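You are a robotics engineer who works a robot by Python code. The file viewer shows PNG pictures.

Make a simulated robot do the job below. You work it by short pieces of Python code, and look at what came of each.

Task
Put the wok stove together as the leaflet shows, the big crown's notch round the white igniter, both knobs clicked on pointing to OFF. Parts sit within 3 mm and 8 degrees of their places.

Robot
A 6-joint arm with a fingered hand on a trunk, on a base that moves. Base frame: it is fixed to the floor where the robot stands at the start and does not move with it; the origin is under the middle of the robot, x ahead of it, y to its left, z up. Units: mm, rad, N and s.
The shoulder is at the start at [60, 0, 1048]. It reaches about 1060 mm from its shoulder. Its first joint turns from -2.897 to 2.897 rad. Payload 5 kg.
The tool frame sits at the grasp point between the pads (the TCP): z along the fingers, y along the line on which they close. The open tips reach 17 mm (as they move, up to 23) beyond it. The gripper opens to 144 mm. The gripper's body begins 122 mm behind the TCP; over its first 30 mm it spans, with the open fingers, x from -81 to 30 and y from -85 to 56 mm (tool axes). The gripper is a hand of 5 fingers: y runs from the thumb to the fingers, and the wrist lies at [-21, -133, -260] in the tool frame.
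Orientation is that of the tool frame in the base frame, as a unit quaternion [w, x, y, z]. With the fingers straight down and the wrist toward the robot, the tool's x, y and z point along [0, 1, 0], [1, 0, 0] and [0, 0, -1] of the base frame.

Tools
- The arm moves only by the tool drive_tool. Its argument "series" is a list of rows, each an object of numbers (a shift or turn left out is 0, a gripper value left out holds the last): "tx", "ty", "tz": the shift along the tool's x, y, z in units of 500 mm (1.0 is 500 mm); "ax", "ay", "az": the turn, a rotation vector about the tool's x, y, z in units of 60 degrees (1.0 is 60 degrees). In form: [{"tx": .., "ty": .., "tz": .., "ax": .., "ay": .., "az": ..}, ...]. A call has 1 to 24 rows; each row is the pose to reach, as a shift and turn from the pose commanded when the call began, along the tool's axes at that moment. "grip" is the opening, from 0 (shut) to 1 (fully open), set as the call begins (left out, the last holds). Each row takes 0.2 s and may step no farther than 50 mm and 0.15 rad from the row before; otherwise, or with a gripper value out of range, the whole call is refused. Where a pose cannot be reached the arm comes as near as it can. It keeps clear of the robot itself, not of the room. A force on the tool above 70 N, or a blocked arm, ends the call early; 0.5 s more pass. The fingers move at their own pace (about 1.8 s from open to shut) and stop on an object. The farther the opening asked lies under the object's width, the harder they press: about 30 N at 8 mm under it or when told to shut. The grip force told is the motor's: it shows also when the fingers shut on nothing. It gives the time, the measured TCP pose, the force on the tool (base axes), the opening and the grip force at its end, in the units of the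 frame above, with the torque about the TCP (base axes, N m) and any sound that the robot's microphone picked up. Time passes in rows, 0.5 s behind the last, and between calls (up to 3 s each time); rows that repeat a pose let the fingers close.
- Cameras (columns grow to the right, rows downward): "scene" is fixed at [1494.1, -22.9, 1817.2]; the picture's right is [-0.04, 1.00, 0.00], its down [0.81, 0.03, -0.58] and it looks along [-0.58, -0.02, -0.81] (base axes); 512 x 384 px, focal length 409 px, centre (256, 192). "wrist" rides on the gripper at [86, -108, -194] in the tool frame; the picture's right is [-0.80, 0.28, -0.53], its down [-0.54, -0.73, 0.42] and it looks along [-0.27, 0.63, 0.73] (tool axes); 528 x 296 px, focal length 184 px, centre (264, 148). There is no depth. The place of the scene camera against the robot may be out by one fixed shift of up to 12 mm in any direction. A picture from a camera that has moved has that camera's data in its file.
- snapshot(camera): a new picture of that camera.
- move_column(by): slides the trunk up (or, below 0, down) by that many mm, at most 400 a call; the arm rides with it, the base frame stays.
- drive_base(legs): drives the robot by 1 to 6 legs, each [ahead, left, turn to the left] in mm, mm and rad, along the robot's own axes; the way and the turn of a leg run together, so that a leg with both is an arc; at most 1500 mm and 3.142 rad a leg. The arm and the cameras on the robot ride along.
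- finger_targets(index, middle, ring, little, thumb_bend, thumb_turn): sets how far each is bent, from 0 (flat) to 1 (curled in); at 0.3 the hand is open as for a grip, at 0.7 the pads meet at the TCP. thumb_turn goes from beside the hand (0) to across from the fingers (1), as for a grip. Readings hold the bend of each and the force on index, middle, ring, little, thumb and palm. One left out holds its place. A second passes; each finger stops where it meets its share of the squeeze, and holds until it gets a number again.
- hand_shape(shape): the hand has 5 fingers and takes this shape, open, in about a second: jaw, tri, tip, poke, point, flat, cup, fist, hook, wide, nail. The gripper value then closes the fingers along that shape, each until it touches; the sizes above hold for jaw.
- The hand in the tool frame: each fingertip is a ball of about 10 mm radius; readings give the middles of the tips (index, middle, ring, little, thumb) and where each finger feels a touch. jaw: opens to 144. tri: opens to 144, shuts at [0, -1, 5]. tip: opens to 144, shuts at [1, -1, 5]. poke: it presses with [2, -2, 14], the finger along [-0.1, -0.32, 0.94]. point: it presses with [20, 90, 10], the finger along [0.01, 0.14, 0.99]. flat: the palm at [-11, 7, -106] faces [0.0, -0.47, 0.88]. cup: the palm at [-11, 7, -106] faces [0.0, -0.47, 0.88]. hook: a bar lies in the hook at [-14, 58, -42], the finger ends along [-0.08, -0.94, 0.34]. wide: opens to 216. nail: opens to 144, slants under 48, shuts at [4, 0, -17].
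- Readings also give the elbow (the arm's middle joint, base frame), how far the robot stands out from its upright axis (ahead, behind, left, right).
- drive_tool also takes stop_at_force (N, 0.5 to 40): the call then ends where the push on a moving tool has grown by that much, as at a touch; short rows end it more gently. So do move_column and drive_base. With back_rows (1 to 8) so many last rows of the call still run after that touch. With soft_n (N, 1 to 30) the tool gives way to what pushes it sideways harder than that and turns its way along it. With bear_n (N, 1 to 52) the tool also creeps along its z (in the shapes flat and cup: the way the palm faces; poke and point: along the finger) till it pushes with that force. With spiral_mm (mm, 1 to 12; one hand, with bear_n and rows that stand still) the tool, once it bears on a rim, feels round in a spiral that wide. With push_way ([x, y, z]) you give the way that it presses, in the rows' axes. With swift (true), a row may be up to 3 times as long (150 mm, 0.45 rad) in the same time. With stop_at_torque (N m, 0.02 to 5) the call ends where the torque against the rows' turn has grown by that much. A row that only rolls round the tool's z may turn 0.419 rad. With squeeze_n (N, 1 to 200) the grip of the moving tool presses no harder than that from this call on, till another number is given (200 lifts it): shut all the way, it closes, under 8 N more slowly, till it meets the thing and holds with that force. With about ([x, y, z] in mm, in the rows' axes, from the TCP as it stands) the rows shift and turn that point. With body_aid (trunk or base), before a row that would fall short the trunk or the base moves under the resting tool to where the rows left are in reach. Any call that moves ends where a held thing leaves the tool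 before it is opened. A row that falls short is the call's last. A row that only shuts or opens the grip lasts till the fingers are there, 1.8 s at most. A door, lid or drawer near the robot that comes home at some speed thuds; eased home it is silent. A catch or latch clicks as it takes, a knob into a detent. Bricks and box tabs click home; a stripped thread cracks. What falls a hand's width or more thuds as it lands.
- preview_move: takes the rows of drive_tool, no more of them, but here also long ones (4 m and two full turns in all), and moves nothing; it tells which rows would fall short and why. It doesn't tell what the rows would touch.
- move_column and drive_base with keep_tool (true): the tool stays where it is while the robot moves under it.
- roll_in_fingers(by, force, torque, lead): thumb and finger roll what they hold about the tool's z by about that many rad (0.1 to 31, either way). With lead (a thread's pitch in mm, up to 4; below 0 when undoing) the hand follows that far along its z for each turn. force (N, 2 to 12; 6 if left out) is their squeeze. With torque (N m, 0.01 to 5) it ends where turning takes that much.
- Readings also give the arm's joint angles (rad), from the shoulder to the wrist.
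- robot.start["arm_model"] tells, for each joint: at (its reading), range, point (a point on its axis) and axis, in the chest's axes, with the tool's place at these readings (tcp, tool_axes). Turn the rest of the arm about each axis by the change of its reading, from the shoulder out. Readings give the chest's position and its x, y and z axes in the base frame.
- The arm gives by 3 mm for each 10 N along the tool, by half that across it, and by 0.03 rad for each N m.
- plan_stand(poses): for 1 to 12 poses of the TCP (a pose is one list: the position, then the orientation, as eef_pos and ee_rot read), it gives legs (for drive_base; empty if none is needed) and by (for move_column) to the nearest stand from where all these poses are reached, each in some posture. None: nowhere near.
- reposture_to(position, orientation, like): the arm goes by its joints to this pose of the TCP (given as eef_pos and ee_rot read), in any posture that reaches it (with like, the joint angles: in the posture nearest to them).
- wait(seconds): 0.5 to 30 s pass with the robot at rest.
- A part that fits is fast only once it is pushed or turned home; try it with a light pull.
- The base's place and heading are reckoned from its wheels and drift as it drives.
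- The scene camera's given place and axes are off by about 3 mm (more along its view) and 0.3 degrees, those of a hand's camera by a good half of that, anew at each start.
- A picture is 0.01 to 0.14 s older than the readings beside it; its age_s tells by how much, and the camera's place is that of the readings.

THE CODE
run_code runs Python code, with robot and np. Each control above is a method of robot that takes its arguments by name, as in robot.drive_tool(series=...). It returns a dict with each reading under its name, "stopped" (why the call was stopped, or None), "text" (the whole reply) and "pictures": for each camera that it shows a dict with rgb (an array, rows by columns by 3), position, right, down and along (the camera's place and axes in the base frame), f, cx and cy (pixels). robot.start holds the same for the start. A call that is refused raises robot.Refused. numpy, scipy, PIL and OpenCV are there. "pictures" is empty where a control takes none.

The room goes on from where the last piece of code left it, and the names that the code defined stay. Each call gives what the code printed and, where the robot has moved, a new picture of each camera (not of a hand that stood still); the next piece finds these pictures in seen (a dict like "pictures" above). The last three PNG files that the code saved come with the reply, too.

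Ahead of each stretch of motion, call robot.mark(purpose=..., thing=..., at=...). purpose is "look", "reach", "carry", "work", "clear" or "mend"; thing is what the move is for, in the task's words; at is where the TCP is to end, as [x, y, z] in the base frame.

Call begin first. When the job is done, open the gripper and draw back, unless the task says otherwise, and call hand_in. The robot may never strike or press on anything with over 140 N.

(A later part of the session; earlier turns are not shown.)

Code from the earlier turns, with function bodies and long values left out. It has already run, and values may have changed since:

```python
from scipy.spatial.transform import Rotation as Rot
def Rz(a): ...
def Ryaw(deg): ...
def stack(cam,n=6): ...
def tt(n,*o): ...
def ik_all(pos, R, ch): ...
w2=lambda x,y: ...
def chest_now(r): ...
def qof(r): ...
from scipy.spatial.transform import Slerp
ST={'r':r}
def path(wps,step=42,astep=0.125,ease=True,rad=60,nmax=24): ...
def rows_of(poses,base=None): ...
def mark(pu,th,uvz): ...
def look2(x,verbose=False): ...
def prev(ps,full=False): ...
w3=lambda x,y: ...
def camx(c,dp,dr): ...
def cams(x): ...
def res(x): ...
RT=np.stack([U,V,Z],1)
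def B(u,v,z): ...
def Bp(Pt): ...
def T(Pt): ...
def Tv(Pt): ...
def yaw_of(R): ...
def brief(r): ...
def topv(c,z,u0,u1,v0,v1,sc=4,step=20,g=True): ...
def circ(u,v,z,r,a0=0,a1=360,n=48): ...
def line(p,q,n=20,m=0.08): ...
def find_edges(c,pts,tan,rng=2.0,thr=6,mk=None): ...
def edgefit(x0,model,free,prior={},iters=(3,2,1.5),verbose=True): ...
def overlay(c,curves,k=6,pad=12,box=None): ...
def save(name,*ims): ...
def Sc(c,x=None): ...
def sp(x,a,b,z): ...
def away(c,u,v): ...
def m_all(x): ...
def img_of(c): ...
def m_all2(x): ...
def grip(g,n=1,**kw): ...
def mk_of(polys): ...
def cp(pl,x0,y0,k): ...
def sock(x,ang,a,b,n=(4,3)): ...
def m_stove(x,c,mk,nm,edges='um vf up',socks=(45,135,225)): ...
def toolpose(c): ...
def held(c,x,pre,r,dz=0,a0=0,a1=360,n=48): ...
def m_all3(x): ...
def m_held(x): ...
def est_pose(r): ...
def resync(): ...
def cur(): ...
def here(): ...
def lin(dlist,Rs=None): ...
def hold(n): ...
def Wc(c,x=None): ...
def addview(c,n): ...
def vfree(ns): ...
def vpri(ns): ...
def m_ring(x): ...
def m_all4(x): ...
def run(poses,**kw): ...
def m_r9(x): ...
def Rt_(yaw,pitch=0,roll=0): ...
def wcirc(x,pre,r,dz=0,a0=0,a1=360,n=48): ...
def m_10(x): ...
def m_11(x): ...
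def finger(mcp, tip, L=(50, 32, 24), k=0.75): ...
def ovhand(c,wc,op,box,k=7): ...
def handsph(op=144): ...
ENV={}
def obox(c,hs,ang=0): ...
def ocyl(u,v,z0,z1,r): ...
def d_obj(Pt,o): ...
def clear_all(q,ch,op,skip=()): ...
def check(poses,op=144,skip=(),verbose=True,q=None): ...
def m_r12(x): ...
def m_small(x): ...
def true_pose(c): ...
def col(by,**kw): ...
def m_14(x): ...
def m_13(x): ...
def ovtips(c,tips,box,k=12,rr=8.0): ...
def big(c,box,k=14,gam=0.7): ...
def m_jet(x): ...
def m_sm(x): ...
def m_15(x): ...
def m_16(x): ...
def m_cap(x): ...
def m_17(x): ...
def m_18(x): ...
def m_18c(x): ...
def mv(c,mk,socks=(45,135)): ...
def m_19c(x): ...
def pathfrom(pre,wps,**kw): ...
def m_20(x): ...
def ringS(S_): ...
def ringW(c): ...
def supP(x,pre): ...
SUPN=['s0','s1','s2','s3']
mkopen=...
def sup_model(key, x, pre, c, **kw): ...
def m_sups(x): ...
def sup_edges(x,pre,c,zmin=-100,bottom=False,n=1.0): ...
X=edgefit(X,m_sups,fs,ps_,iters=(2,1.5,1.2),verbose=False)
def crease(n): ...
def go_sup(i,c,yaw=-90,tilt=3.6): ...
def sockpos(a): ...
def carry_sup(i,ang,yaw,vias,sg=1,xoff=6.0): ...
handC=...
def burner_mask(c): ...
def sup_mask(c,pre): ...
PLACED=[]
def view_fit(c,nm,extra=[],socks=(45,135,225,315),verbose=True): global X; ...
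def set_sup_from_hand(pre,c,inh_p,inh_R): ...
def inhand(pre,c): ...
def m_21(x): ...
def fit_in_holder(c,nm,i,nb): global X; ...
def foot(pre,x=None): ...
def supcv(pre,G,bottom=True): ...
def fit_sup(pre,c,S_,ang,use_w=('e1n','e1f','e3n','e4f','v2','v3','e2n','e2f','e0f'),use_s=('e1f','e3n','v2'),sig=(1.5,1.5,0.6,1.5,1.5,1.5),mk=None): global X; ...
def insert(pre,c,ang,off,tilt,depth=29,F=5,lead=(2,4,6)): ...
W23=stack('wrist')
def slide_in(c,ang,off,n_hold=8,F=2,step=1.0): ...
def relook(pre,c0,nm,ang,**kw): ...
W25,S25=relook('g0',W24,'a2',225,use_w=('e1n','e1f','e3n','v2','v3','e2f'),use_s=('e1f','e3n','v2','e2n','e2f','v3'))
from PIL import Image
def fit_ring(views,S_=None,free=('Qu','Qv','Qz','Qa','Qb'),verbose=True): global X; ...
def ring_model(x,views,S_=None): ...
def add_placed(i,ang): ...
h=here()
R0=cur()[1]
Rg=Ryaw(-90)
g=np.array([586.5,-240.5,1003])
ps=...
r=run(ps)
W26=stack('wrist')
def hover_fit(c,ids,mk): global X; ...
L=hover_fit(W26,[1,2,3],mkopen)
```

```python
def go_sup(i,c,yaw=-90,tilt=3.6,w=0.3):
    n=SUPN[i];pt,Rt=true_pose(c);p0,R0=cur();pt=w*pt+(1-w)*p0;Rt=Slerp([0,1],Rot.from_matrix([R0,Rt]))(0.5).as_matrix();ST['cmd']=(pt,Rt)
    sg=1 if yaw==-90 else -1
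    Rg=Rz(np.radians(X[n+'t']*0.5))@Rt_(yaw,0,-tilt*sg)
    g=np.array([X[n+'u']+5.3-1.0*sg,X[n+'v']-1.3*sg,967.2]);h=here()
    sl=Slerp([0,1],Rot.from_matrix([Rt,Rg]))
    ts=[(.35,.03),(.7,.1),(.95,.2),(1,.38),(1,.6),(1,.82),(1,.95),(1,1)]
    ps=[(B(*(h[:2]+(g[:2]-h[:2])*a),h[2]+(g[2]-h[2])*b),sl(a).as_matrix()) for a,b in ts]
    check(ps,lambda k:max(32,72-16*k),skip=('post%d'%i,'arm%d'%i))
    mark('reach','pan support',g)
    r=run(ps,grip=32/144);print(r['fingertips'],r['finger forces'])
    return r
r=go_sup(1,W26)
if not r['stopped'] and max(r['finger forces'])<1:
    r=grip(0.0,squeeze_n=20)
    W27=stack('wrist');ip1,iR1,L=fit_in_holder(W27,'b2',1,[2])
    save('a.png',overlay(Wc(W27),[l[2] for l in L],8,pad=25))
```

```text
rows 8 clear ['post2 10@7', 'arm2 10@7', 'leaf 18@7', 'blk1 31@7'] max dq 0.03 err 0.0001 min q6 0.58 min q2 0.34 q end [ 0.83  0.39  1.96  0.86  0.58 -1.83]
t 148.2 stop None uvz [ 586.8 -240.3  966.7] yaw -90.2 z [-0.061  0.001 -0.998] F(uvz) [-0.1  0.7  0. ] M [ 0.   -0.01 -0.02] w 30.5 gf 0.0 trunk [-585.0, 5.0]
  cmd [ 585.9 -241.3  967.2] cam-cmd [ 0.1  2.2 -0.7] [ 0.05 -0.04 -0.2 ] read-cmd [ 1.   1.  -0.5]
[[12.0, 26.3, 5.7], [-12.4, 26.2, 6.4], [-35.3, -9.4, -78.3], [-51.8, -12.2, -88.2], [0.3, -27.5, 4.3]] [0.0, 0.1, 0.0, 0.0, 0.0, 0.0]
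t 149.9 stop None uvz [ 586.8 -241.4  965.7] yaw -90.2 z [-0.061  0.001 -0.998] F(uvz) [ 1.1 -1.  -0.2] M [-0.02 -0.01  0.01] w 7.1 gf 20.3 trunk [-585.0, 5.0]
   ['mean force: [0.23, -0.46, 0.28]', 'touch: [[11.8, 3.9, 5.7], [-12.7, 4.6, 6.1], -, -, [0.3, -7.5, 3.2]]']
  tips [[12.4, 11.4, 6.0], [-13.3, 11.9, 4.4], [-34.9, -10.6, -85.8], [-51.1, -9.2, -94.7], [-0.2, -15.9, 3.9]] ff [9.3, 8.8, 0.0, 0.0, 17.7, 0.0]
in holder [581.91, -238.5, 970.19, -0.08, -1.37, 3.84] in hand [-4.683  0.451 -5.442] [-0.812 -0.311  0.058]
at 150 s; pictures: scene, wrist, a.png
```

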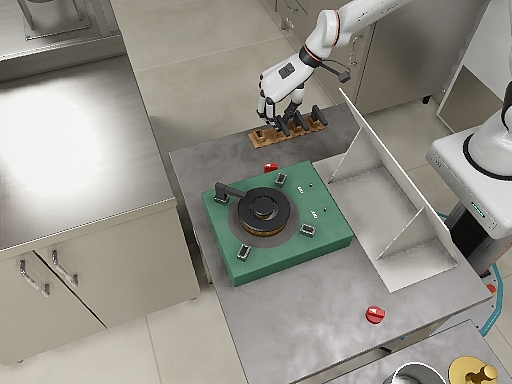

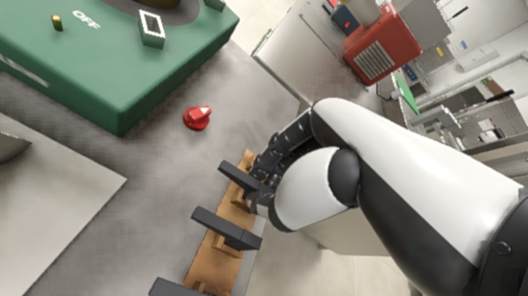

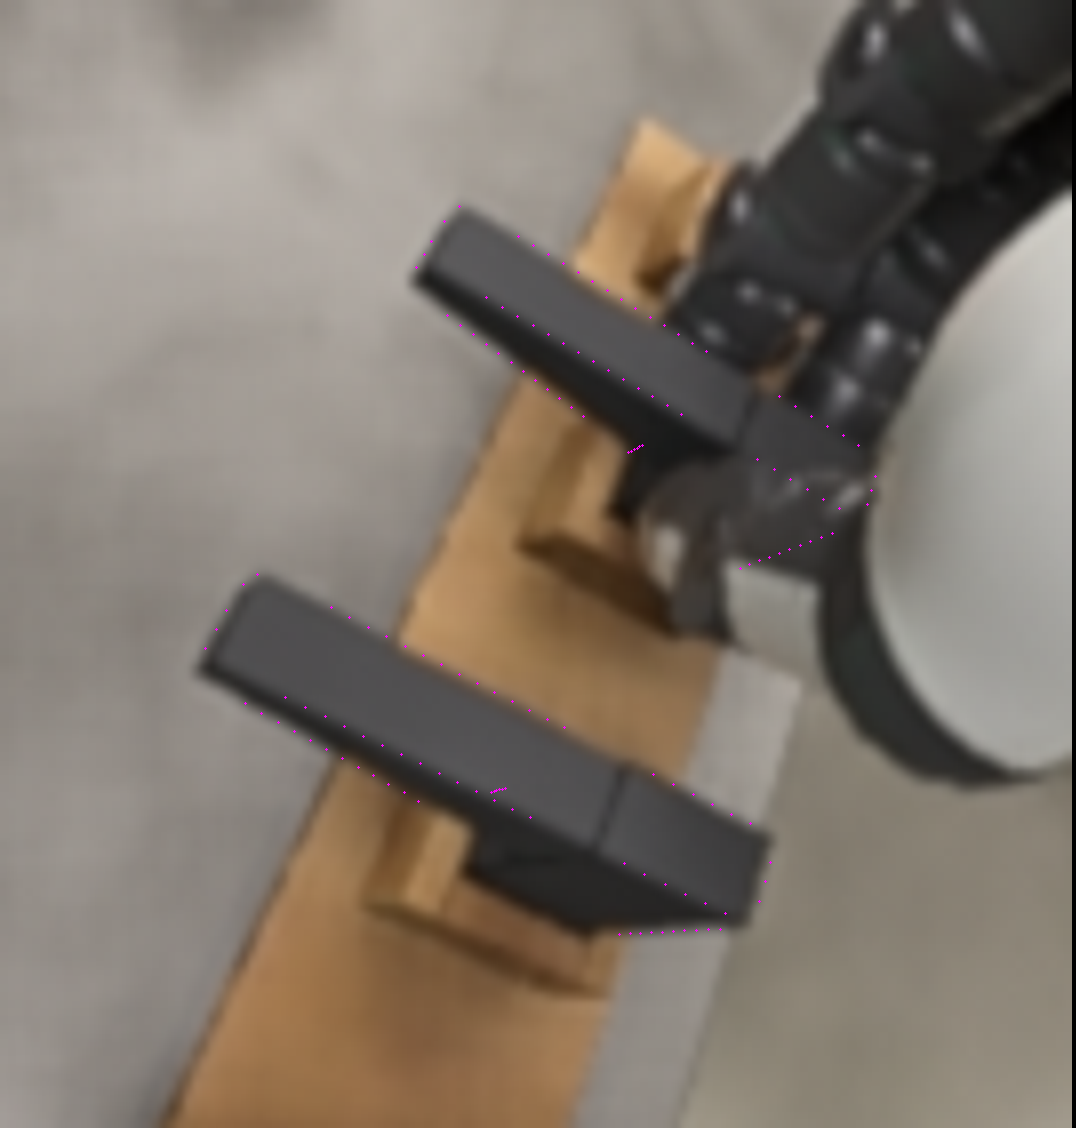

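```python
ip0,iR0=inhand('g0',W25);print('g0 in hand',ip0,'foot',ip0+iR0@[0,0,-66]);print('g1 in hand',ip1,'foot',ip1+iR1@[0,0,-66])
def carry_sup2(i,ang,yaw,vias,ft,zf=7.0,sg=1,ztop=1035):
    """ft: foot in the tool frame"""
    h=here();R0=cur()[1];ENV.pop('post%d'%i,None);ENV.pop('arm%d'%i,None)
    Rg=Ryaw(yaw);s_=sockpos(ang);g=s_-Tv(Rg@np.array(ft))+[0,0,zf]
    ps=pathfrom(lin([(0,0,z) for z in(3,9,17,27)]),[((h[0],h[1],ztop),R0)]+vias+[((g[0],g[1],g[2]+24),Rg),((g[0],g[1],g[2]+12),Rg)],step=38,rad=28)
    ps+=[(B(g[0],g[1],g[2]+z),Rg) for z in(7,3,1,0)]
    check(ps,12)
    fp=np.array([T(p_+R_@np.array(ft)) for p_,R_ in ps[4:]])
    print('foot clear',sorted([(round(float(d_obj(fp,o).min()-13),0),n) for n,o in ENV.items()])[:5])
    tip=np.array([T(p_+R_@np.array([62*sg,0,0])) for p_,R_ in ps[4:]])
    print('tip clear',sorted([(round(float(d_obj(tip,o).min()-7),0),n) for n,o in ENV.items()])[:3])
    for a in fp:print(a.round(0),end=' ')
    print();return ps,g
ft=0.5*(ip0+iR0@[0,0,-66])+0.5*(ip1+iR1@[0,0,-66]);print(ft)
c0=cur();pt,Rt=true_pose(W27);ST['cmd']=(0.5*(pt+c0[0]),c0[1]);print(T(pt),T(c0[0]))
ps,g=carry_sup2(1,135,-135,[((660,-275,1072),Ryaw(-105))],ft);prev(ps);print(g)
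```

```text
g0 in hand [-5.963 -0.836 -3.832] foot [-7.721 -3.878 62.075]
g1 in hand [-4.683  0.451 -5.442] foot [-5.042  1.386 60.551]
[-6.381 -1.246 61.313]
[ 586.246 -238.098  964.463] [ 585.878 -241.302  967.2  ]
rows 17 clear ['post2 17@0', 'arm2 17@0', 'leaf 20@0', 'blk1 30@0'] max dq 0.58 err 0.0001 min q6 0.41 min q2 0.08 q end [ 0.14  0.16  2.03 -0.93  0.64  1.07]
foot clear [(-6.0, 'sock135'), (11.0, 'stove'), (17.0, 'blk1'), (36.0, 'board'), (37.0, 'burner')]
tip clear [(35.0, 'smallcrown'), (45.0, 'burner'), (55.0, 'A0')]
[ 576. -238.  953.] [ 595. -247.  983.] [ 628. -261.  999.] [ 662. -275. 1010.] [ 696. -288. 1013.] [ 730. -301. 1014.] [ 763. -314. 1016.] [ 790. -325. 1015.] [ 796. -327. 1005.] [ 796. -327. 1000.] [ 796. -327.  996.] [ 796. -327.  994.] [ 796. -327.  993.] 
every row is in reach
[ 799.462 -332.488 1054.536]
at 150 s; pictures: scene, wrist
```

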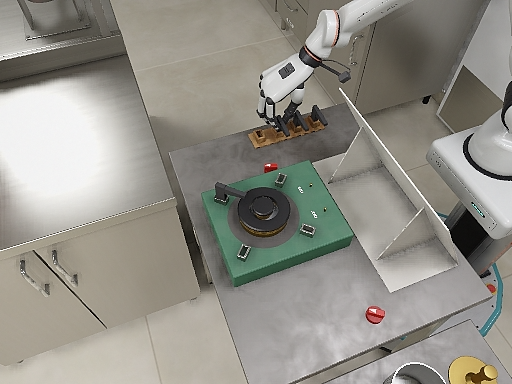

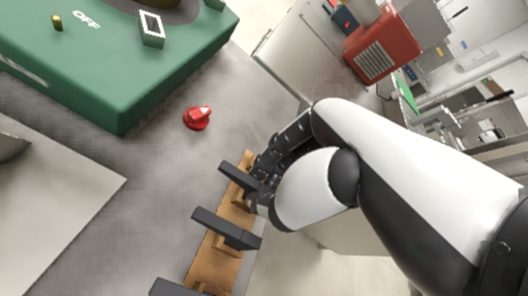

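```python
def refine(ps,maxdq=0.3):
    """split rows whose joint step is large"""
    qs=check(ps,12,verbose=False);q=qof(ST['r']);out=[];last=cur()
    for (p_,R_),q2 in zip(ps,qs):
        n=int(np.ceil(np.abs(q2-q).max()/maxdq));sl=Slerp([0,1],Rot.from_matrix([last[1],R_]))
        for k in range(1,n+1):out.append((last[0]+(p_-last[0])*k/n,sl(k/n).as_matrix()))
        if n==0:out.append((p_,R_))
        q=q2;last=(p_,R_)
    return out
for via in [((660,-275,1072),Ryaw(-105)),((660,-275,1090),Ryaw(-105)),((660,-275,1085),Ryaw(-95)),((660,-275,1085),Ryaw(-125))]:
    ps,g=carry_sup2(1,135,-135,[via],ft)
    qs=check(ps,12,verbose=False);print(np.array(qs)[:,3].round(2), len(refine(ps)))
```

```text
rows 17 clear ['post2 17@0', 'arm2 17@0', 'leaf 20@0', 'blk1 30@0'] max dq 0.58 err 0.0001 min q6 0.41 min q2 0.08 q end [ 0.14  0.16  2.03 -0.93  0.64  1.07]
foot clear [(-6.0, 'sock135'), (11.0, 'stove'), (17.0, 'blk1'), (36.0, 'board'), (37.0, 'burner')]
tip clear [(35.0, 'smallcrown'), (45.0, 'burner'), (55.0, 'A0')]
[ 576. -238.  953.] [ 595. -247.  983.] [ 628. -261.  999.] [ 662. -275. 1010.] [ 696. -288. 1013.] [ 730. -301. 1014.] [ 763. -314. 1016.] [ 790. -325. 1015.] [ 796. -327. 1005.] [ 796. -327. 1000.] [ 796. -327.  996.] [ 796. -327.  994.] [ 796. -327.  993.] 
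[ 0.86  0.84  0.81  0.78  0.71  0.62  0.53  0.35  0.01 -0.41 -0.72 -0.87 -0.91 -0.92 -0.93 -0.93 -0.93] 21
rows 18 clear ['post2 17@0', 'arm2 17@0', 'leaf 20@0', 'blk1 30@0'] max dq 0.49 err 0.0001 min q6 0.44 min q2 0.07 q end [ 0.14  0.16  2.03 -0.93  0.64  1.07]
foot clear [(-6.0, 'sock135'), (11.0, 'stove'), (15.0, 'blk1'), (34.0, 'board'), (37.0, 'burner')]
tip clear [(35.0, 'smallcrown'), (45.0, 'burner'), (55.0, 'A0')]
[ 576. -238.  951.] [ 589. -244.  982.] [ 616. -255. 1002.] [ 644. -267. 1020.] [ 675. -280. 1027.] [ 705. -292. 1025.] [ 736. -304. 1022.] [ 767. -316. 1020.] [ 792. -325. 1015.] [ 796. -327. 1005.] [ 796. -327. 1000.] [ 796. -327.  996.] [ 796. -327.  994.] [ 796. -327.  993.] 
[ 0.86  0.84  0.81  0.78  0.71  0.62  0.54  0.41  0.21 -0.11 -0.47 -0.73 -0.87 -0.91 -0.92 -0.93 -0.93 -0.93] 22
rows 19 clear ['post2 17@0', 'arm2 17@0', 'leaf 20@0', 'blk1 30@0'] max dq 0.49 err 0.0001 min q6 0.43 min q2 0.07 q end [ 0.14  0.16  2.03 -0.93  0.64  1.07]
foot clear [(-6.0, 'sock135'), (11.0, 'stove'), (16.0, 'blk1'), (35.0, 'board'), (37.0, 'burner')]
tip clear [(35.0, 'smallcrown'), (45.0, 'burner'), (55.0, 'A0')]
[ 576. -238.  952.] [ 591. -245.  983.] [ 619. -258. 1002.] [ 649. -271. 1018.] [ 677. -282. 1023.] [ 701. -291. 1022.] [ 725. -300. 1020.] [ 749. -309. 1019.] [ 773. -318. 1018.] [ 792. -326. 1015.] [ 796. -327. 1005.] [ 796. -327. 1000.] [ 796. -327.  996.] [ 796. -327.  994.] [ 796. -327.  993.] 
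[ 0.86  0.84  0.81  0.78  0.71  0.62  0.56  0.49  0.38  0.16 -0.16 -0.5  -0.74 -0.87 -0.91 -0.92 -0.93 -0.93 -0.93] 24
rows 19 clear ['post2 17@0', 'arm2 17@0', 'leaf 20@0', 'blk1 30@0'] max dq 0.46 err 0.0001 min q6 0.41 min q2 0.07 q end [ 0.14  0.16  2.03 -0.93  0.64  1.07]
foot clear [(-6.0, 'sock135'), (11.0, 'stove'), (17.0, 'blk1'), (36.0, 'board'), (37.0, 'burner')]
tip clear [(35.0, 'smallcrown'), (45.0, 'burner'), (55.0, 'A0')]
[ 576. -238.  953.] [ 588. -243.  982.] [ 604. -249.  992.] [ 620. -256. 1002.] [ 636. -262. 1012.] [ 657. -271. 1021.] [ 692. -285. 1022.] [ 727. -299. 1020.] [ 763. -314. 1019.] [ 791. -325. 1015.] [ 796. -327. 1005.] [ 796. -327. 1000.] [ 796. -327.  996.] [ 796. -327.  994.] [ 796. -327.  993.] 
[ 0.86  0.84  0.81  0.78  0.71  0.62  0.54  0.37  0.11 -0.21 -0.48 -0.66 -0.8  -0.88 -0.91 -0.92 -0.93 -0.93 -0.93] 23
at 150 s; pictures: none, as the robot has not moved
```

```python
ps=refine(ps);print(len(ps))
mark('carry','pan support',g)
r=run(ps);print(r['fingertips'],r['finger forces'])
W28=stack('wrist');S28=stack('scene',8)
addview(W28,'b3');set_sup_from_hand('g1',W28,ip1,iR1)
Image.fromarray(W28['rgb']).resize((1584,888),Image.BICUBIC).save('w.png')
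```

```text
23
t 155.6 stop None uvz [ 800.7 -334.6 1055. ] yaw -135.1 z [ 0.002  0.006 -1.   ] F(uvz) [ 0.  -0.4 -2.2] M [ 0.02 -0.03 -0.02] w 6.7 gf 20.0 trunk [-585.0, 5.0]
   ['touch: [[13.0, 4.8, 5.9], [-11.3, 4.4, 5.9], -, -, [1.2, -7.7, 4.6]]']
  cmd [ 799.5 -332.5 1054.5] cam-cmd [ 1.4 -0.6  0.1] [ 0.29 -0.08 -0.12] read-cmd [ 1.2 -2.1  0.5]
[[12.4, 11.4, 6.0], [-11.8, 11.5, 5.5], [-35.4, -5.4, -93.5], [-53.9, -7.0, -99.8], [0.8, -16.3, 3.4]] [9.7, 9.0, 0.1, 0.1, 18.7, 0.0]
at 156 s; pictures: scene, wrist, w.png
```

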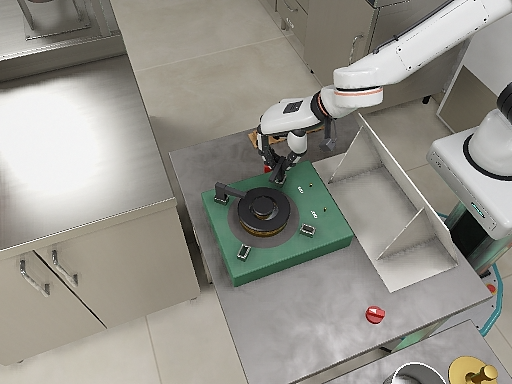

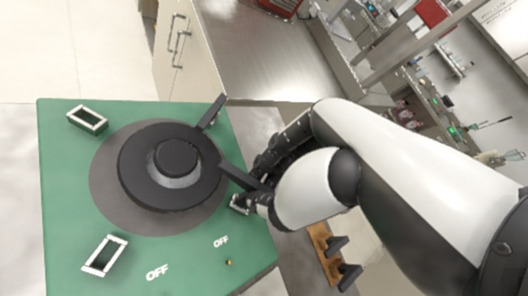

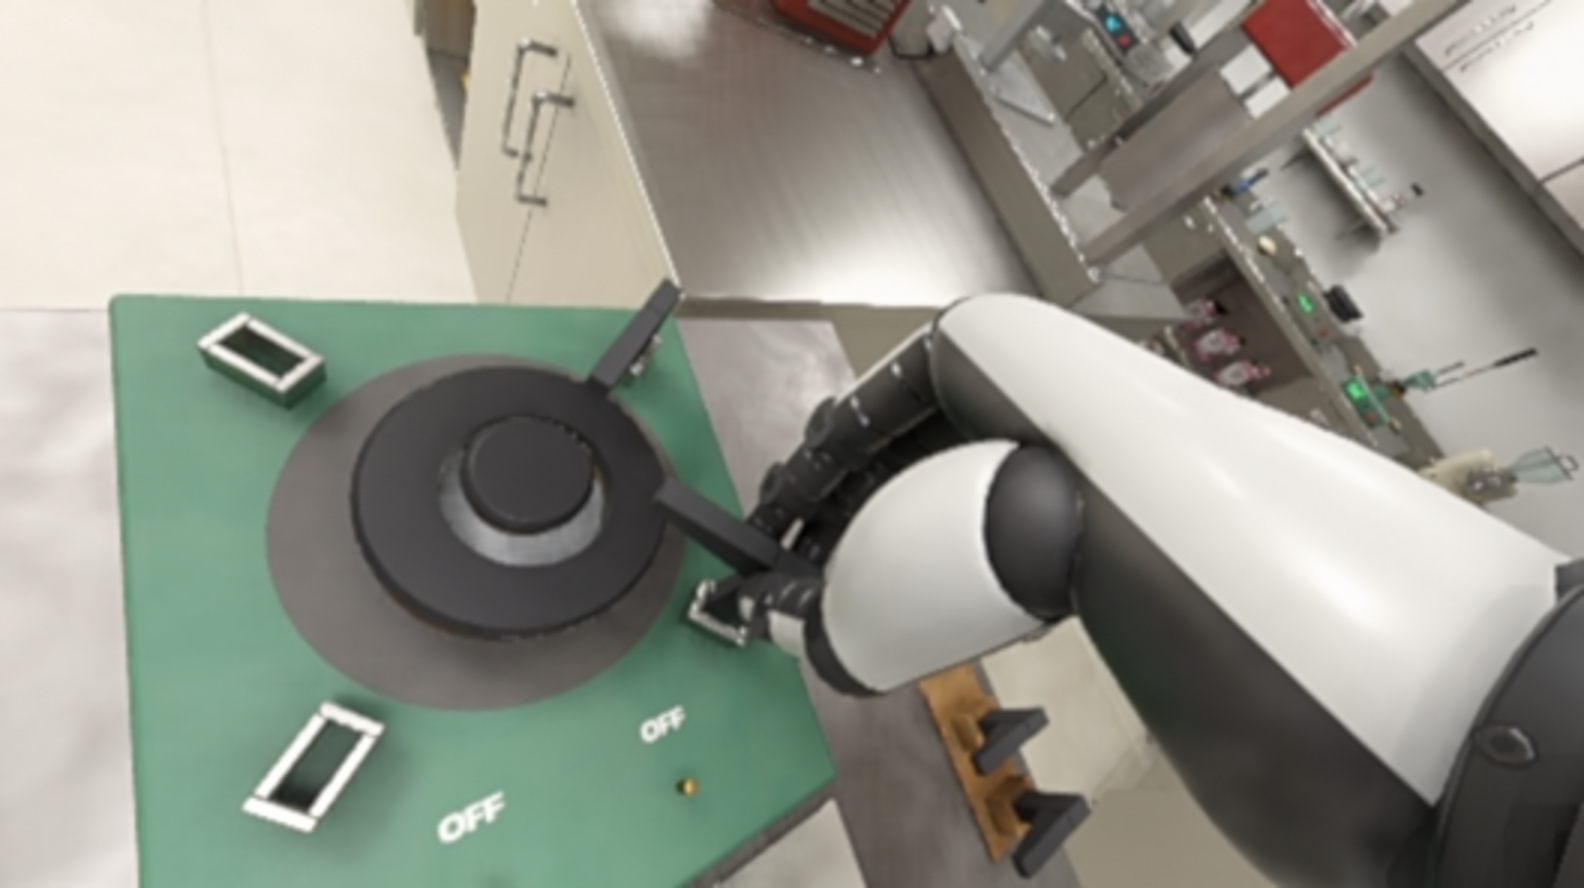

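```python
L=view_fit(W28,'b3',sup_mask(W28,'g1'));set_sup_from_hand('g1',W28,ip1,iR1)
print('tcp',T(true_pose(W28)[0]),'foot by hand',Rz(np.radians(135+180)).T@(foot('g1')-sockpos(135)))
fit_sup('g1',W28,S28,135)
ip,iR=inhand('g1',W28);print('in hand',ip,'foot',ip+iR@[0,0,-66])
```

```text
b3_x=-0.99(0.58)  b3_y=-1.18(0.49)  b3_z=1.95(0.31)  b3_a=0.00(0.10)  b3_b=0.14(0.12)  b3_c=0.07(0.04)
disc:43 0.08/0.13  ko45:14 0.09/0.11  ki45:14 -0.11/0.13  ko135:7 -0.33/0.17  ki135:6 0.05/0.49  ko225:0 0.00/0.00  ki225:0 0.00/0.00  ko315:14 0.09/0.16  ki315:14 -0.07/0.18
tcp [ 799.444 -333.734 1056.573] foot by hand [ 1.915 -3.29   9.82 ]
g1u=797.11(0.50)  g1v=-329.91(0.44)  g1z=1062.05(0.51)  g1t=-45.41(0.65)  g1a=1.04(0.70)  g1b=0.97(0.59)
we0f:0 0.00/0.00  we1n:11 0.04/0.05  we1f:10 -0.06/0.12  we2f:1 0.20/0.00  we3n:7 -0.01/0.05  we4f:6 0.02/0.11  wv3:1 -0.30/0.00  se1f:7 -0.20/0.38  se3n:3 -0.27/0.12
foot [ 797.18  -328.27   996.073] socket [ 795.831 -327.094  986.223] offset along/across/up [1.785 0.122 9.85 ]
in hand [-4.385 -1.071 -5.454] foot [-5.175 -2.026 60.534]
at 156 s; pictures: a.png
```

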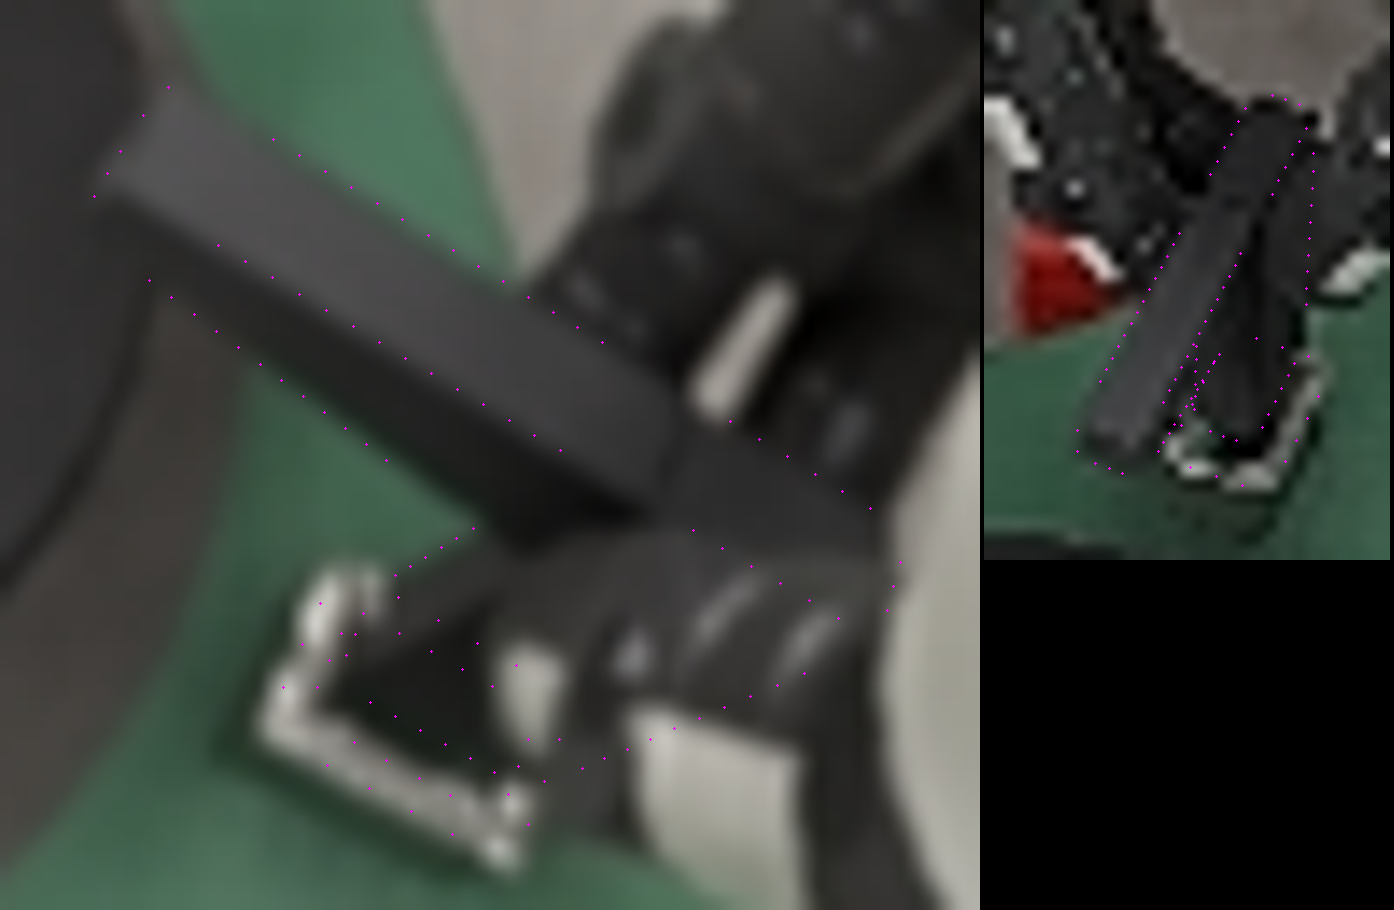

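```python
def approach(pre,c,ang,off,tilt,dz,n=4):
    pt,Rt=true_pose(c);ST['cmd']=(pt,Rt)
    Rs=RT@Rz(np.radians(ang+180));f=Bp(foot(pre));dv=-Rs@np.array([off[0],off[1],0]);rv=-Rs@np.radians(tilt);ps=[]
    for i in range(n):
        t=min(1,(i+1)/(n-1));Rr=Rot.from_rotvec(rv*t).as_matrix()
        ps.append((f+Rr@(pt-f)+dv*t-[0,0,dz*(i+1)/n],Rr@Rt))
    return run(ps,stop_at_force=5)
mark('carry','pan support',(799,-333,1032))
r=approach('g1',W28,135,(1.6,0.3),(0.4,0.6,-0.3),7.0)
W29,S29=relook('g1',W28,'b4',135)
```

```text
t 156.7 stop None uvz [ 797.7 -333.2 1046.8] yaw -135.0 z [ 0.004 -0.012 -1.   ] F(uvz) [ 1.3 -0.3 -2. ] M [0.01 0.   0.03] w 6.7 gf 20.2 trunk [-585.0, 5.0]
   ['touch: [[13.1, 4.4, 6.1], [-10.9, 4.1, 5.3], -, -, [2.0, -7.9, 4.4]]']
  cmd [ 798.  -332.1 1049.6] cam-cmd [ 0.5  0.5 -1.5] [-0.28 -0.11 -0.41] read-cmd [-0.3 -1.1 -2.8]
tcp [ 797.359 -331.623 1049.959] foot by hand [-0.372 -0.414  3.15 ]
g1u=795.74(0.41)  g1v=-327.80(0.33)  g1z=1055.35(0.49)  g1t=-46.04(0.53)  g1a=0.19(0.59)  g1b=0.50(0.53)
we0f:0 0.00/0.00  we1n:15 0.04/0.08  we1f:10 -0.08/0.10  we2f:1 0.54/0.00  we3n:6 -0.04/0.00  we4f:6 0.02/0.10  wv3:2 -0.21/0.12  se1f:8 -0.05/0.12  se3n:1 0.07/0.00
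foot [ 795.501 -327.231  989.355] socket [ 795.831 -327.094  986.223] offset along/across/up [-0.137 -0.33   3.132]
at 157 s; pictures: scene, wrist, a.png
```

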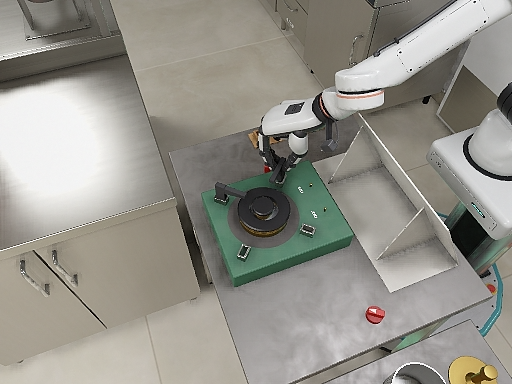

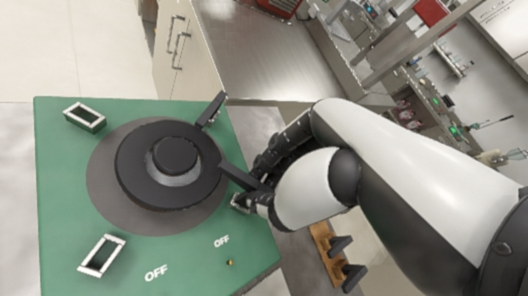

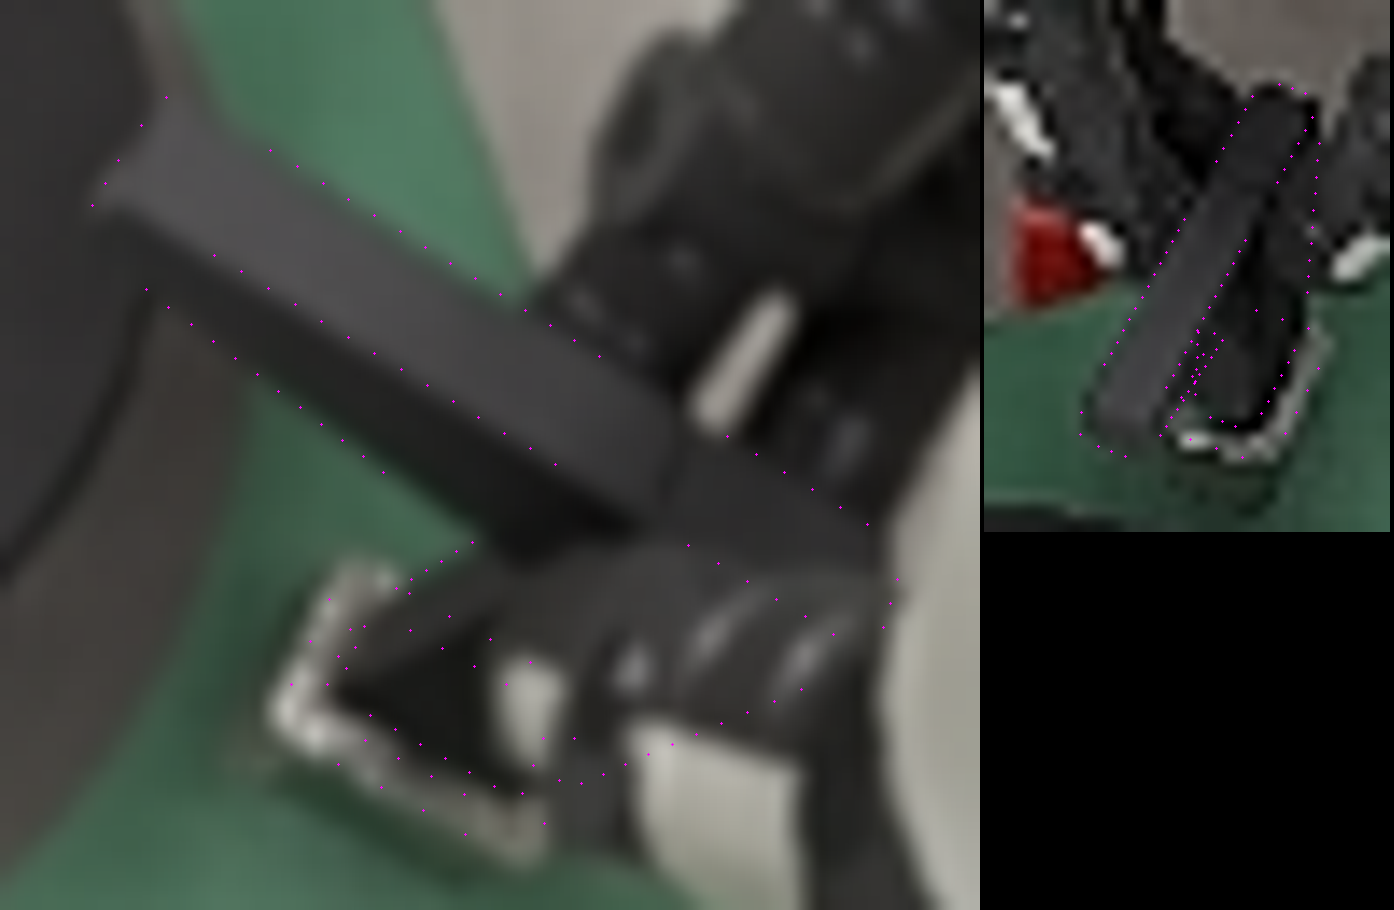

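```python
r=insert('g1',W29,135,(-0.1,-0.2),(0,0.2,-0.6),depth=24,F=6,lead=(1,2,4))
print(r['stopped'])
```

```text
t 159.9 stop stopped in row 13: the force on the tool changed by as much as was asked; the commanded pose now lies on the row's line, as far along as the tool got uvz [ 797.5 -332.4 1029.9] yaw -134.4 z [ 0.001 -0.013 -1.   ] F(uvz) [ 0.7 -1.6  0.1] M [-0.01 -0.02  0.02] w 6.7 gf 19.9 trunk [-585.0, 5.0]
   ['touch: [[12.7, 5.1, 6.0], [-10.7, 4.2, 5.1], -, -, [0.9, -6.4, 3.9]]', "stopped in row 13: the force on the tool changed by as much as was asked; the commanded pose now lies on the row's line, as far along as the tool got"]
  cmd [ 797.5 -331.4 1026. ] cam-cmd [ 1.4 -0.7  4. ] [-0.1   0.19  0.02] read-cmd [ 0.  -1.1  3.9]
[[12.4, 11.4, 6.0], [-11.8, 12.4, 6.5], [-35.4, -5.4, -93.5], [-53.9, -7.0, -99.8], [1.1, -15.0, 3.4]] [10.2, 9.1, 0.0, 0.1, 19.4, 0.0] went down 20.0
stopped in row 13: the force on the tool changed by as much as was asked; the commanded pose now lies on the row's line, as far along as the tool got
at 160 s; pictures: scene, wrist
```

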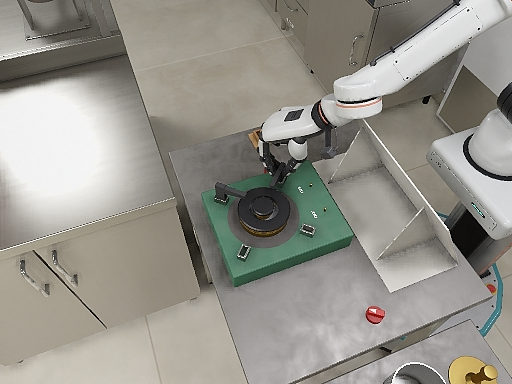

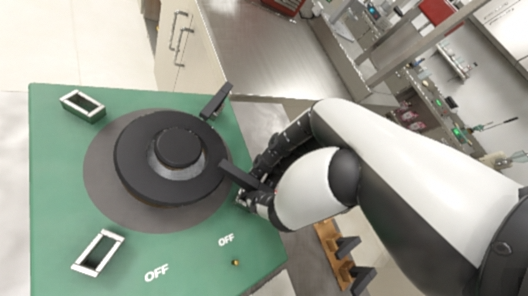

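```python
W30,S30=relook('g1',W29,'b5',135)
for c in (W28,W29,W30):c['mkr']=mk_of([handC]+sup_mask(W30,'g1')+sup_mask(c,'g0')+sup_mask(c,'g1'))
vs=[W23,W25,W29,W30]
X.update(qrt=60.2,qri=34.9,qrf=61.5,Qu=874.0,Qv=-405.7,Qz=1003,Qa=0,Qb=0)
Y=edgefit(X,lambda x:ring_model(x,vs),['Qu','Qv','Qz','qrt','qri','qrf'],{'Qz':(1003,2.0)},iters=(1.6,1.3,1.0))
save('b.png',overlay(Wc(W30),[l[2] for l in ring_model(Y,[W30])],8,pad=25))
```

```text
tcp [ 796.877 -331.245 1029.52 ] foot by hand [ -0.662  -0.632 -17.32 ]
g1u=795.06(0.57)  g1v=-327.80(0.47)  g1z=1034.24(0.86)  g1t=-47.87(0.75)  g1a=-5.62(1.54)  g1b=4.76(1.06)
we0f:0 0.00/0.00  we1n:14 -0.06/0.10  we1f:10 0.16/0.14  we2f:2 0.28/0.07  we3n:0 0.00/0.00  we4f:4 0.00/0.02  wv3:2 -0.37/0.05  se1f:3 0.44/0.07  se3n:6 0.47/0.16
foot [ 786.618 -328.096  968.787] socket [ 795.831 -327.094  986.223] offset along/across/up [ -5.807  -7.223 -17.436]
Qu=873.80(0.03)  Qv=-405.49(0.05)  Qz=1003.81(0.14)  qrt=59.91(0.04)  qri=34.88(0.04)  qrf=60.67(0.12)
tnZ:36 -0.01/0.11  inZ:21 -0.08/0.17  ifZ:10 0.00/0.04  igZ:10 -0.06/0.23  tfZ:21 -0.07/0.42  tna2:31 0.02/0.10  ina2:21 0.00/0.14  ifa2:10 -0.08/0.15  iga2:10 -0.02/0.11  tfa2:18 -0.01/0.42  tnb4:17 0.05/0.11  inb4:23 0.12/0.15  ifb4:2 0.58/0.19  igb4:0 0.00/0.00  tfb4:20 -0.01/0.23  tnb5:17 -0.07/0.10  inb5:23 -0.00/0.23  ifb5:1 0.77/0.00  igb5:0 0.00/0.00  tfb5:19 0.05/0.17
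at 160 s; pictures: a.png, b.png
```

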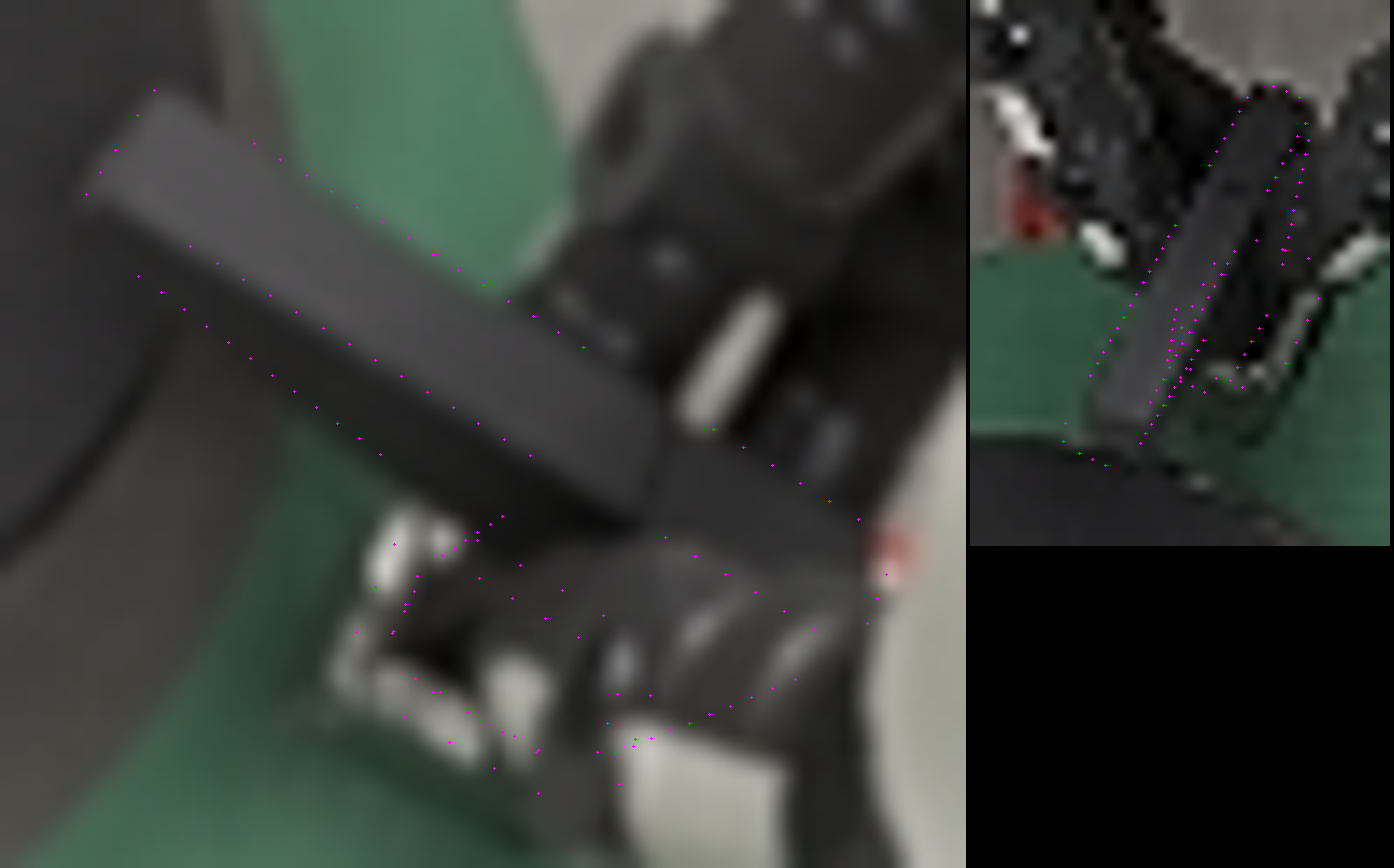

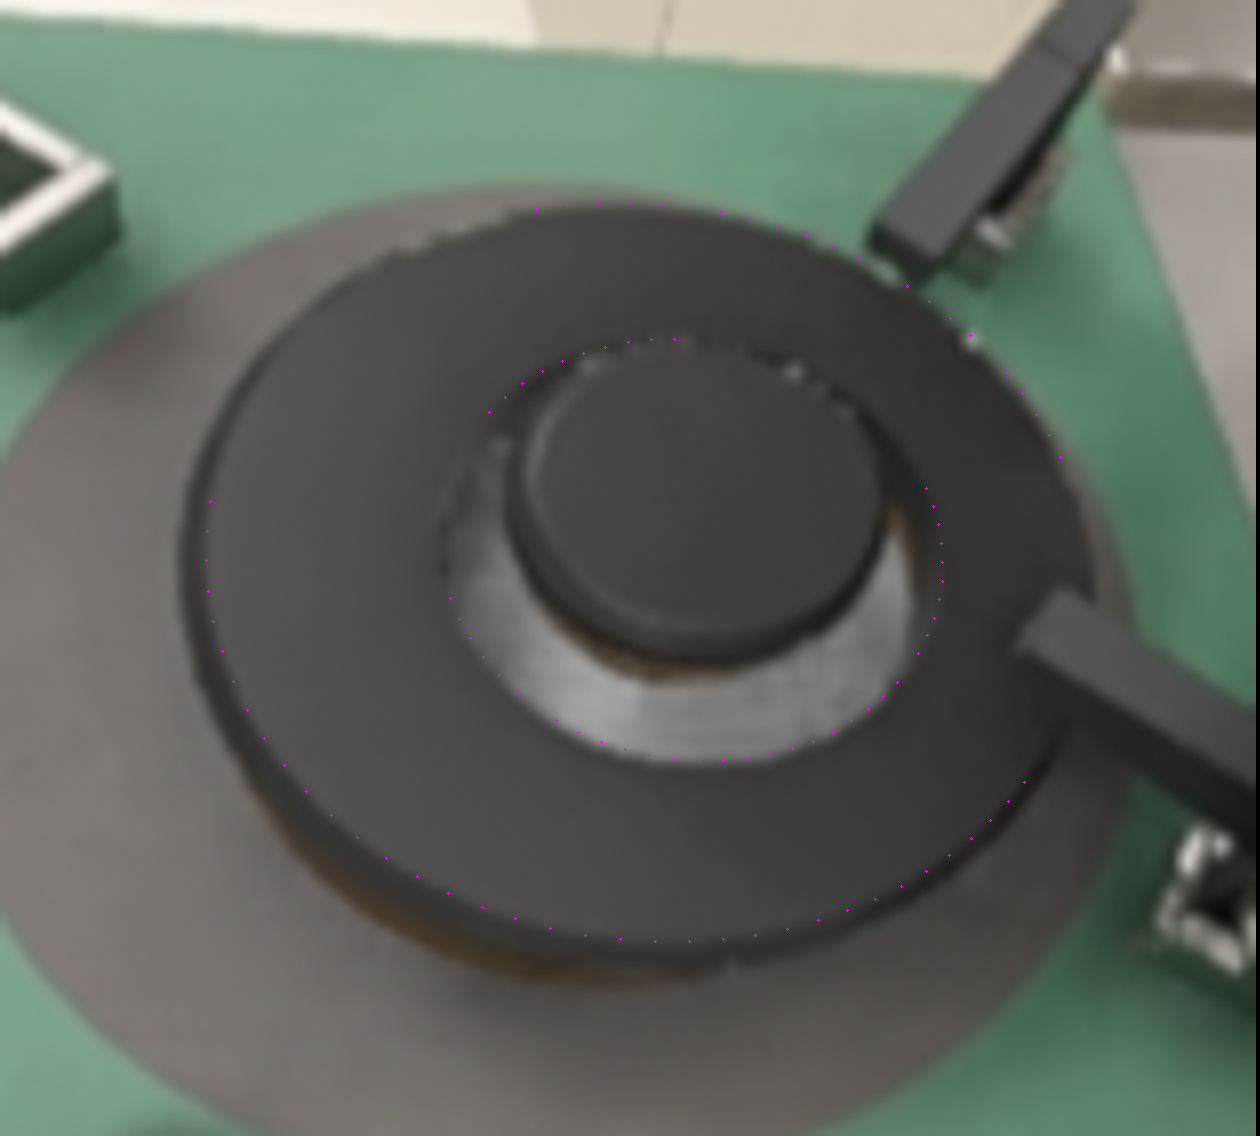

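```python
ipx,iRx=ip1,iR1
X.update(g1u=795.6,g1v=-327.4,g1z=1035.4,g1t=-45.3,g1a=0,g1b=0.5)
add_placed(1,135)
ST['cmd']=(0.5*(true_pose(W30)[0]+cur()[0]),cur()[1]);h=here();R0=cur()[1];print(h)
Rg=Ryaw(-90);g=np.array([586.5,-180.5,1003])
p1=hold(2)+lin([(0,0,5),(0,0,15),(0,0,29)])
check(p1[2:],72)
ps=pathfrom(p1,[((h[0]-14,h[1]+6,1080),R0),((660,-250,1080),Ryaw(-120)),((g[0]+8,g[1]-6,1050),Ryaw(-92)),((g[0],g[1],1018),Rg)],step=42,rad=35)+[(B(g[0],g[1],1009),Rg),(B(g[0],g[1],1005),Rg),(B(*g),Rg)]
ps=refine(ps);print(len(ps));check(ps[2:],72);prev(ps)
for p_,R_ in ps:print(T(p_).round(0),end=' ')
```

```text
[ 797.639 -331.722 1029.72 ]
rows 3 clear ['A1 27@0', 'P1 27@0', 'burner 42@0', 'sock135 45@0'] max dq 0.06 err 0.0 min q6 0.57 min q2 0.14 q end [ 0.15  0.14  2.04 -0.92  0.62  1.06]
23
rows 21 clear ['post3 20@20', 'arm3 21@20', 'A1 27@0', 'P1 27@0'] max dq 0.28 err 0.0001 min q6 0.41 min q2 0.03 q end [ 0.95  0.27  2.03  0.74  0.76 -1.85]
every row is in reach
[ 798. -332. 1030.] [ 798. -332. 1030.] [ 798. -332. 1035.] [ 798. -332. 1045.] [ 798. -332. 1059.] [ 784. -325. 1074.] [ 750. -305. 1080.] [ 733. -295. 1080.] [ 716. -284. 1080.] [ 699. -274. 1080.] [ 682. -263. 1080.] [ 667. -252. 1078.] [ 652. -242. 1076.] [ 643. -234. 1072.] [ 635. -226. 1069.] [ 627. -218. 1065.] [ 619. -210. 1061.] [ 603. -195. 1053.] [ 590. -183. 1031.] [ 586. -180. 1018.] [ 586. -180. 1009.] [ 586. -180. 1005.] [ 586. -180. 1003.]
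at 160 s; pictures: scene, wrist
```

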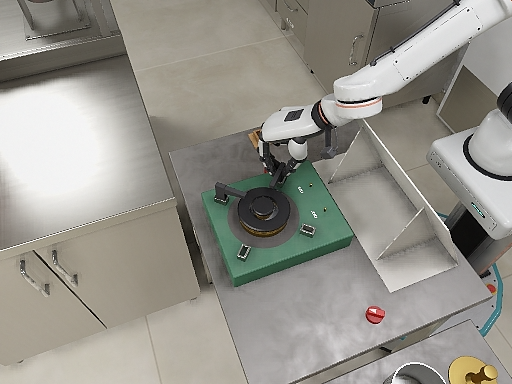

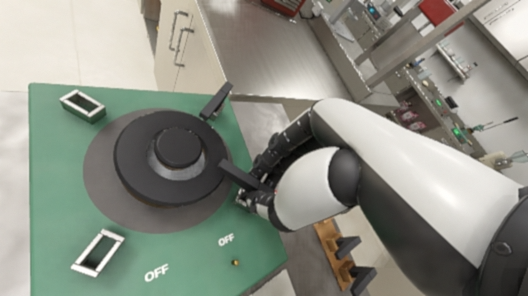

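```python
mark('clear','pan support',(h[0],h[1],1059))
r=run(ps[:5],grip=0.5);print(r['finger forces'])
mark('reach','pan support',g)
r=run(ps[5:])
W31=stack('wrist');addview(W31,'c1')
L=hover_fit(W31,[2,3],mkopen)
save('a.png',overlay(Wc(W31),[l[2] for l in L],8,pad=15))
```

```text
t 162.8 stop None uvz [ 799.4 -332.4 1059.1] yaw -134.4 z [ 0.001 -0.013 -1.   ] F(uvz) [-0.3  0.3 -0.7] M [ 0.03 -0.03  0.03] w 71.4 gf 0.0 trunk [-585.0, 5.0]
  cmd [ 797.6 -331.7 1058.7] cam-cmd [ 1.3 -0.1 -0. ] [ 0.01 -0.11 -0.04] read-cmd [ 1.7 -0.7  0.4]
[0.1, 0.0, 0.0, 0.0, 0.1, 0.0]
t 167.6 stop None uvz [ 587.2 -182.6  999.7] yaw -90.0 z [ 0.004 -0.001 -1.   ] F(uvz) [ 0.2 -0.5  0.3] M [ 0.01  0.02 -0.03] w 71.4 gf 0.0 trunk [-585.0, 5.0]
  cmd [ 586.5 -180.5 1003. ] cam-cmd [ 1.1 -0.2 -2.4] [-0.03 -0.25  0.09] read-cmd [ 0.7 -2.1 -3.3]
c1_x=-1.28(0.49)  c1_y=-1.35(0.48)  c1_z=-0.73(0.39)  c1_a=-0.07(0.12)  c1_b=0.00(0.11)  c1_c=0.07(0.08)
s2e0n:6 0.05/0.00  s2e0f:6 -0.24/0.06  s2e1n:14 -0.08/0.06  s2e1f:14 0.14/0.11  s2e2f:2 -0.01/0.06  s2e3n:12 0.03/0.05  s2e4f:0 0.00/0.00  s2e6n:10 -0.09/0.10  s2v0:3 -0.20/0.00  s2v3:3 0.01/0.06  s3e0n:3 0.05/0.00  s3e0f:2 -0.26/0.06  s3e1n:11 -0.12/0.08  s3e1f:14 -0.01/0.11  s3e2f:2 0.05/0.00  s3e3n:12 -0.12/0.11  s3e4f:0 0.00/0.00  s3e6n:10 -0.06/0.28  s3v0:2 -0.20/0.00  s3v3:3 -0.03/0.06
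tcp [ 585.876 -181.366  999.841]
at 168 s; pictures: scene, wrist, a.png
```

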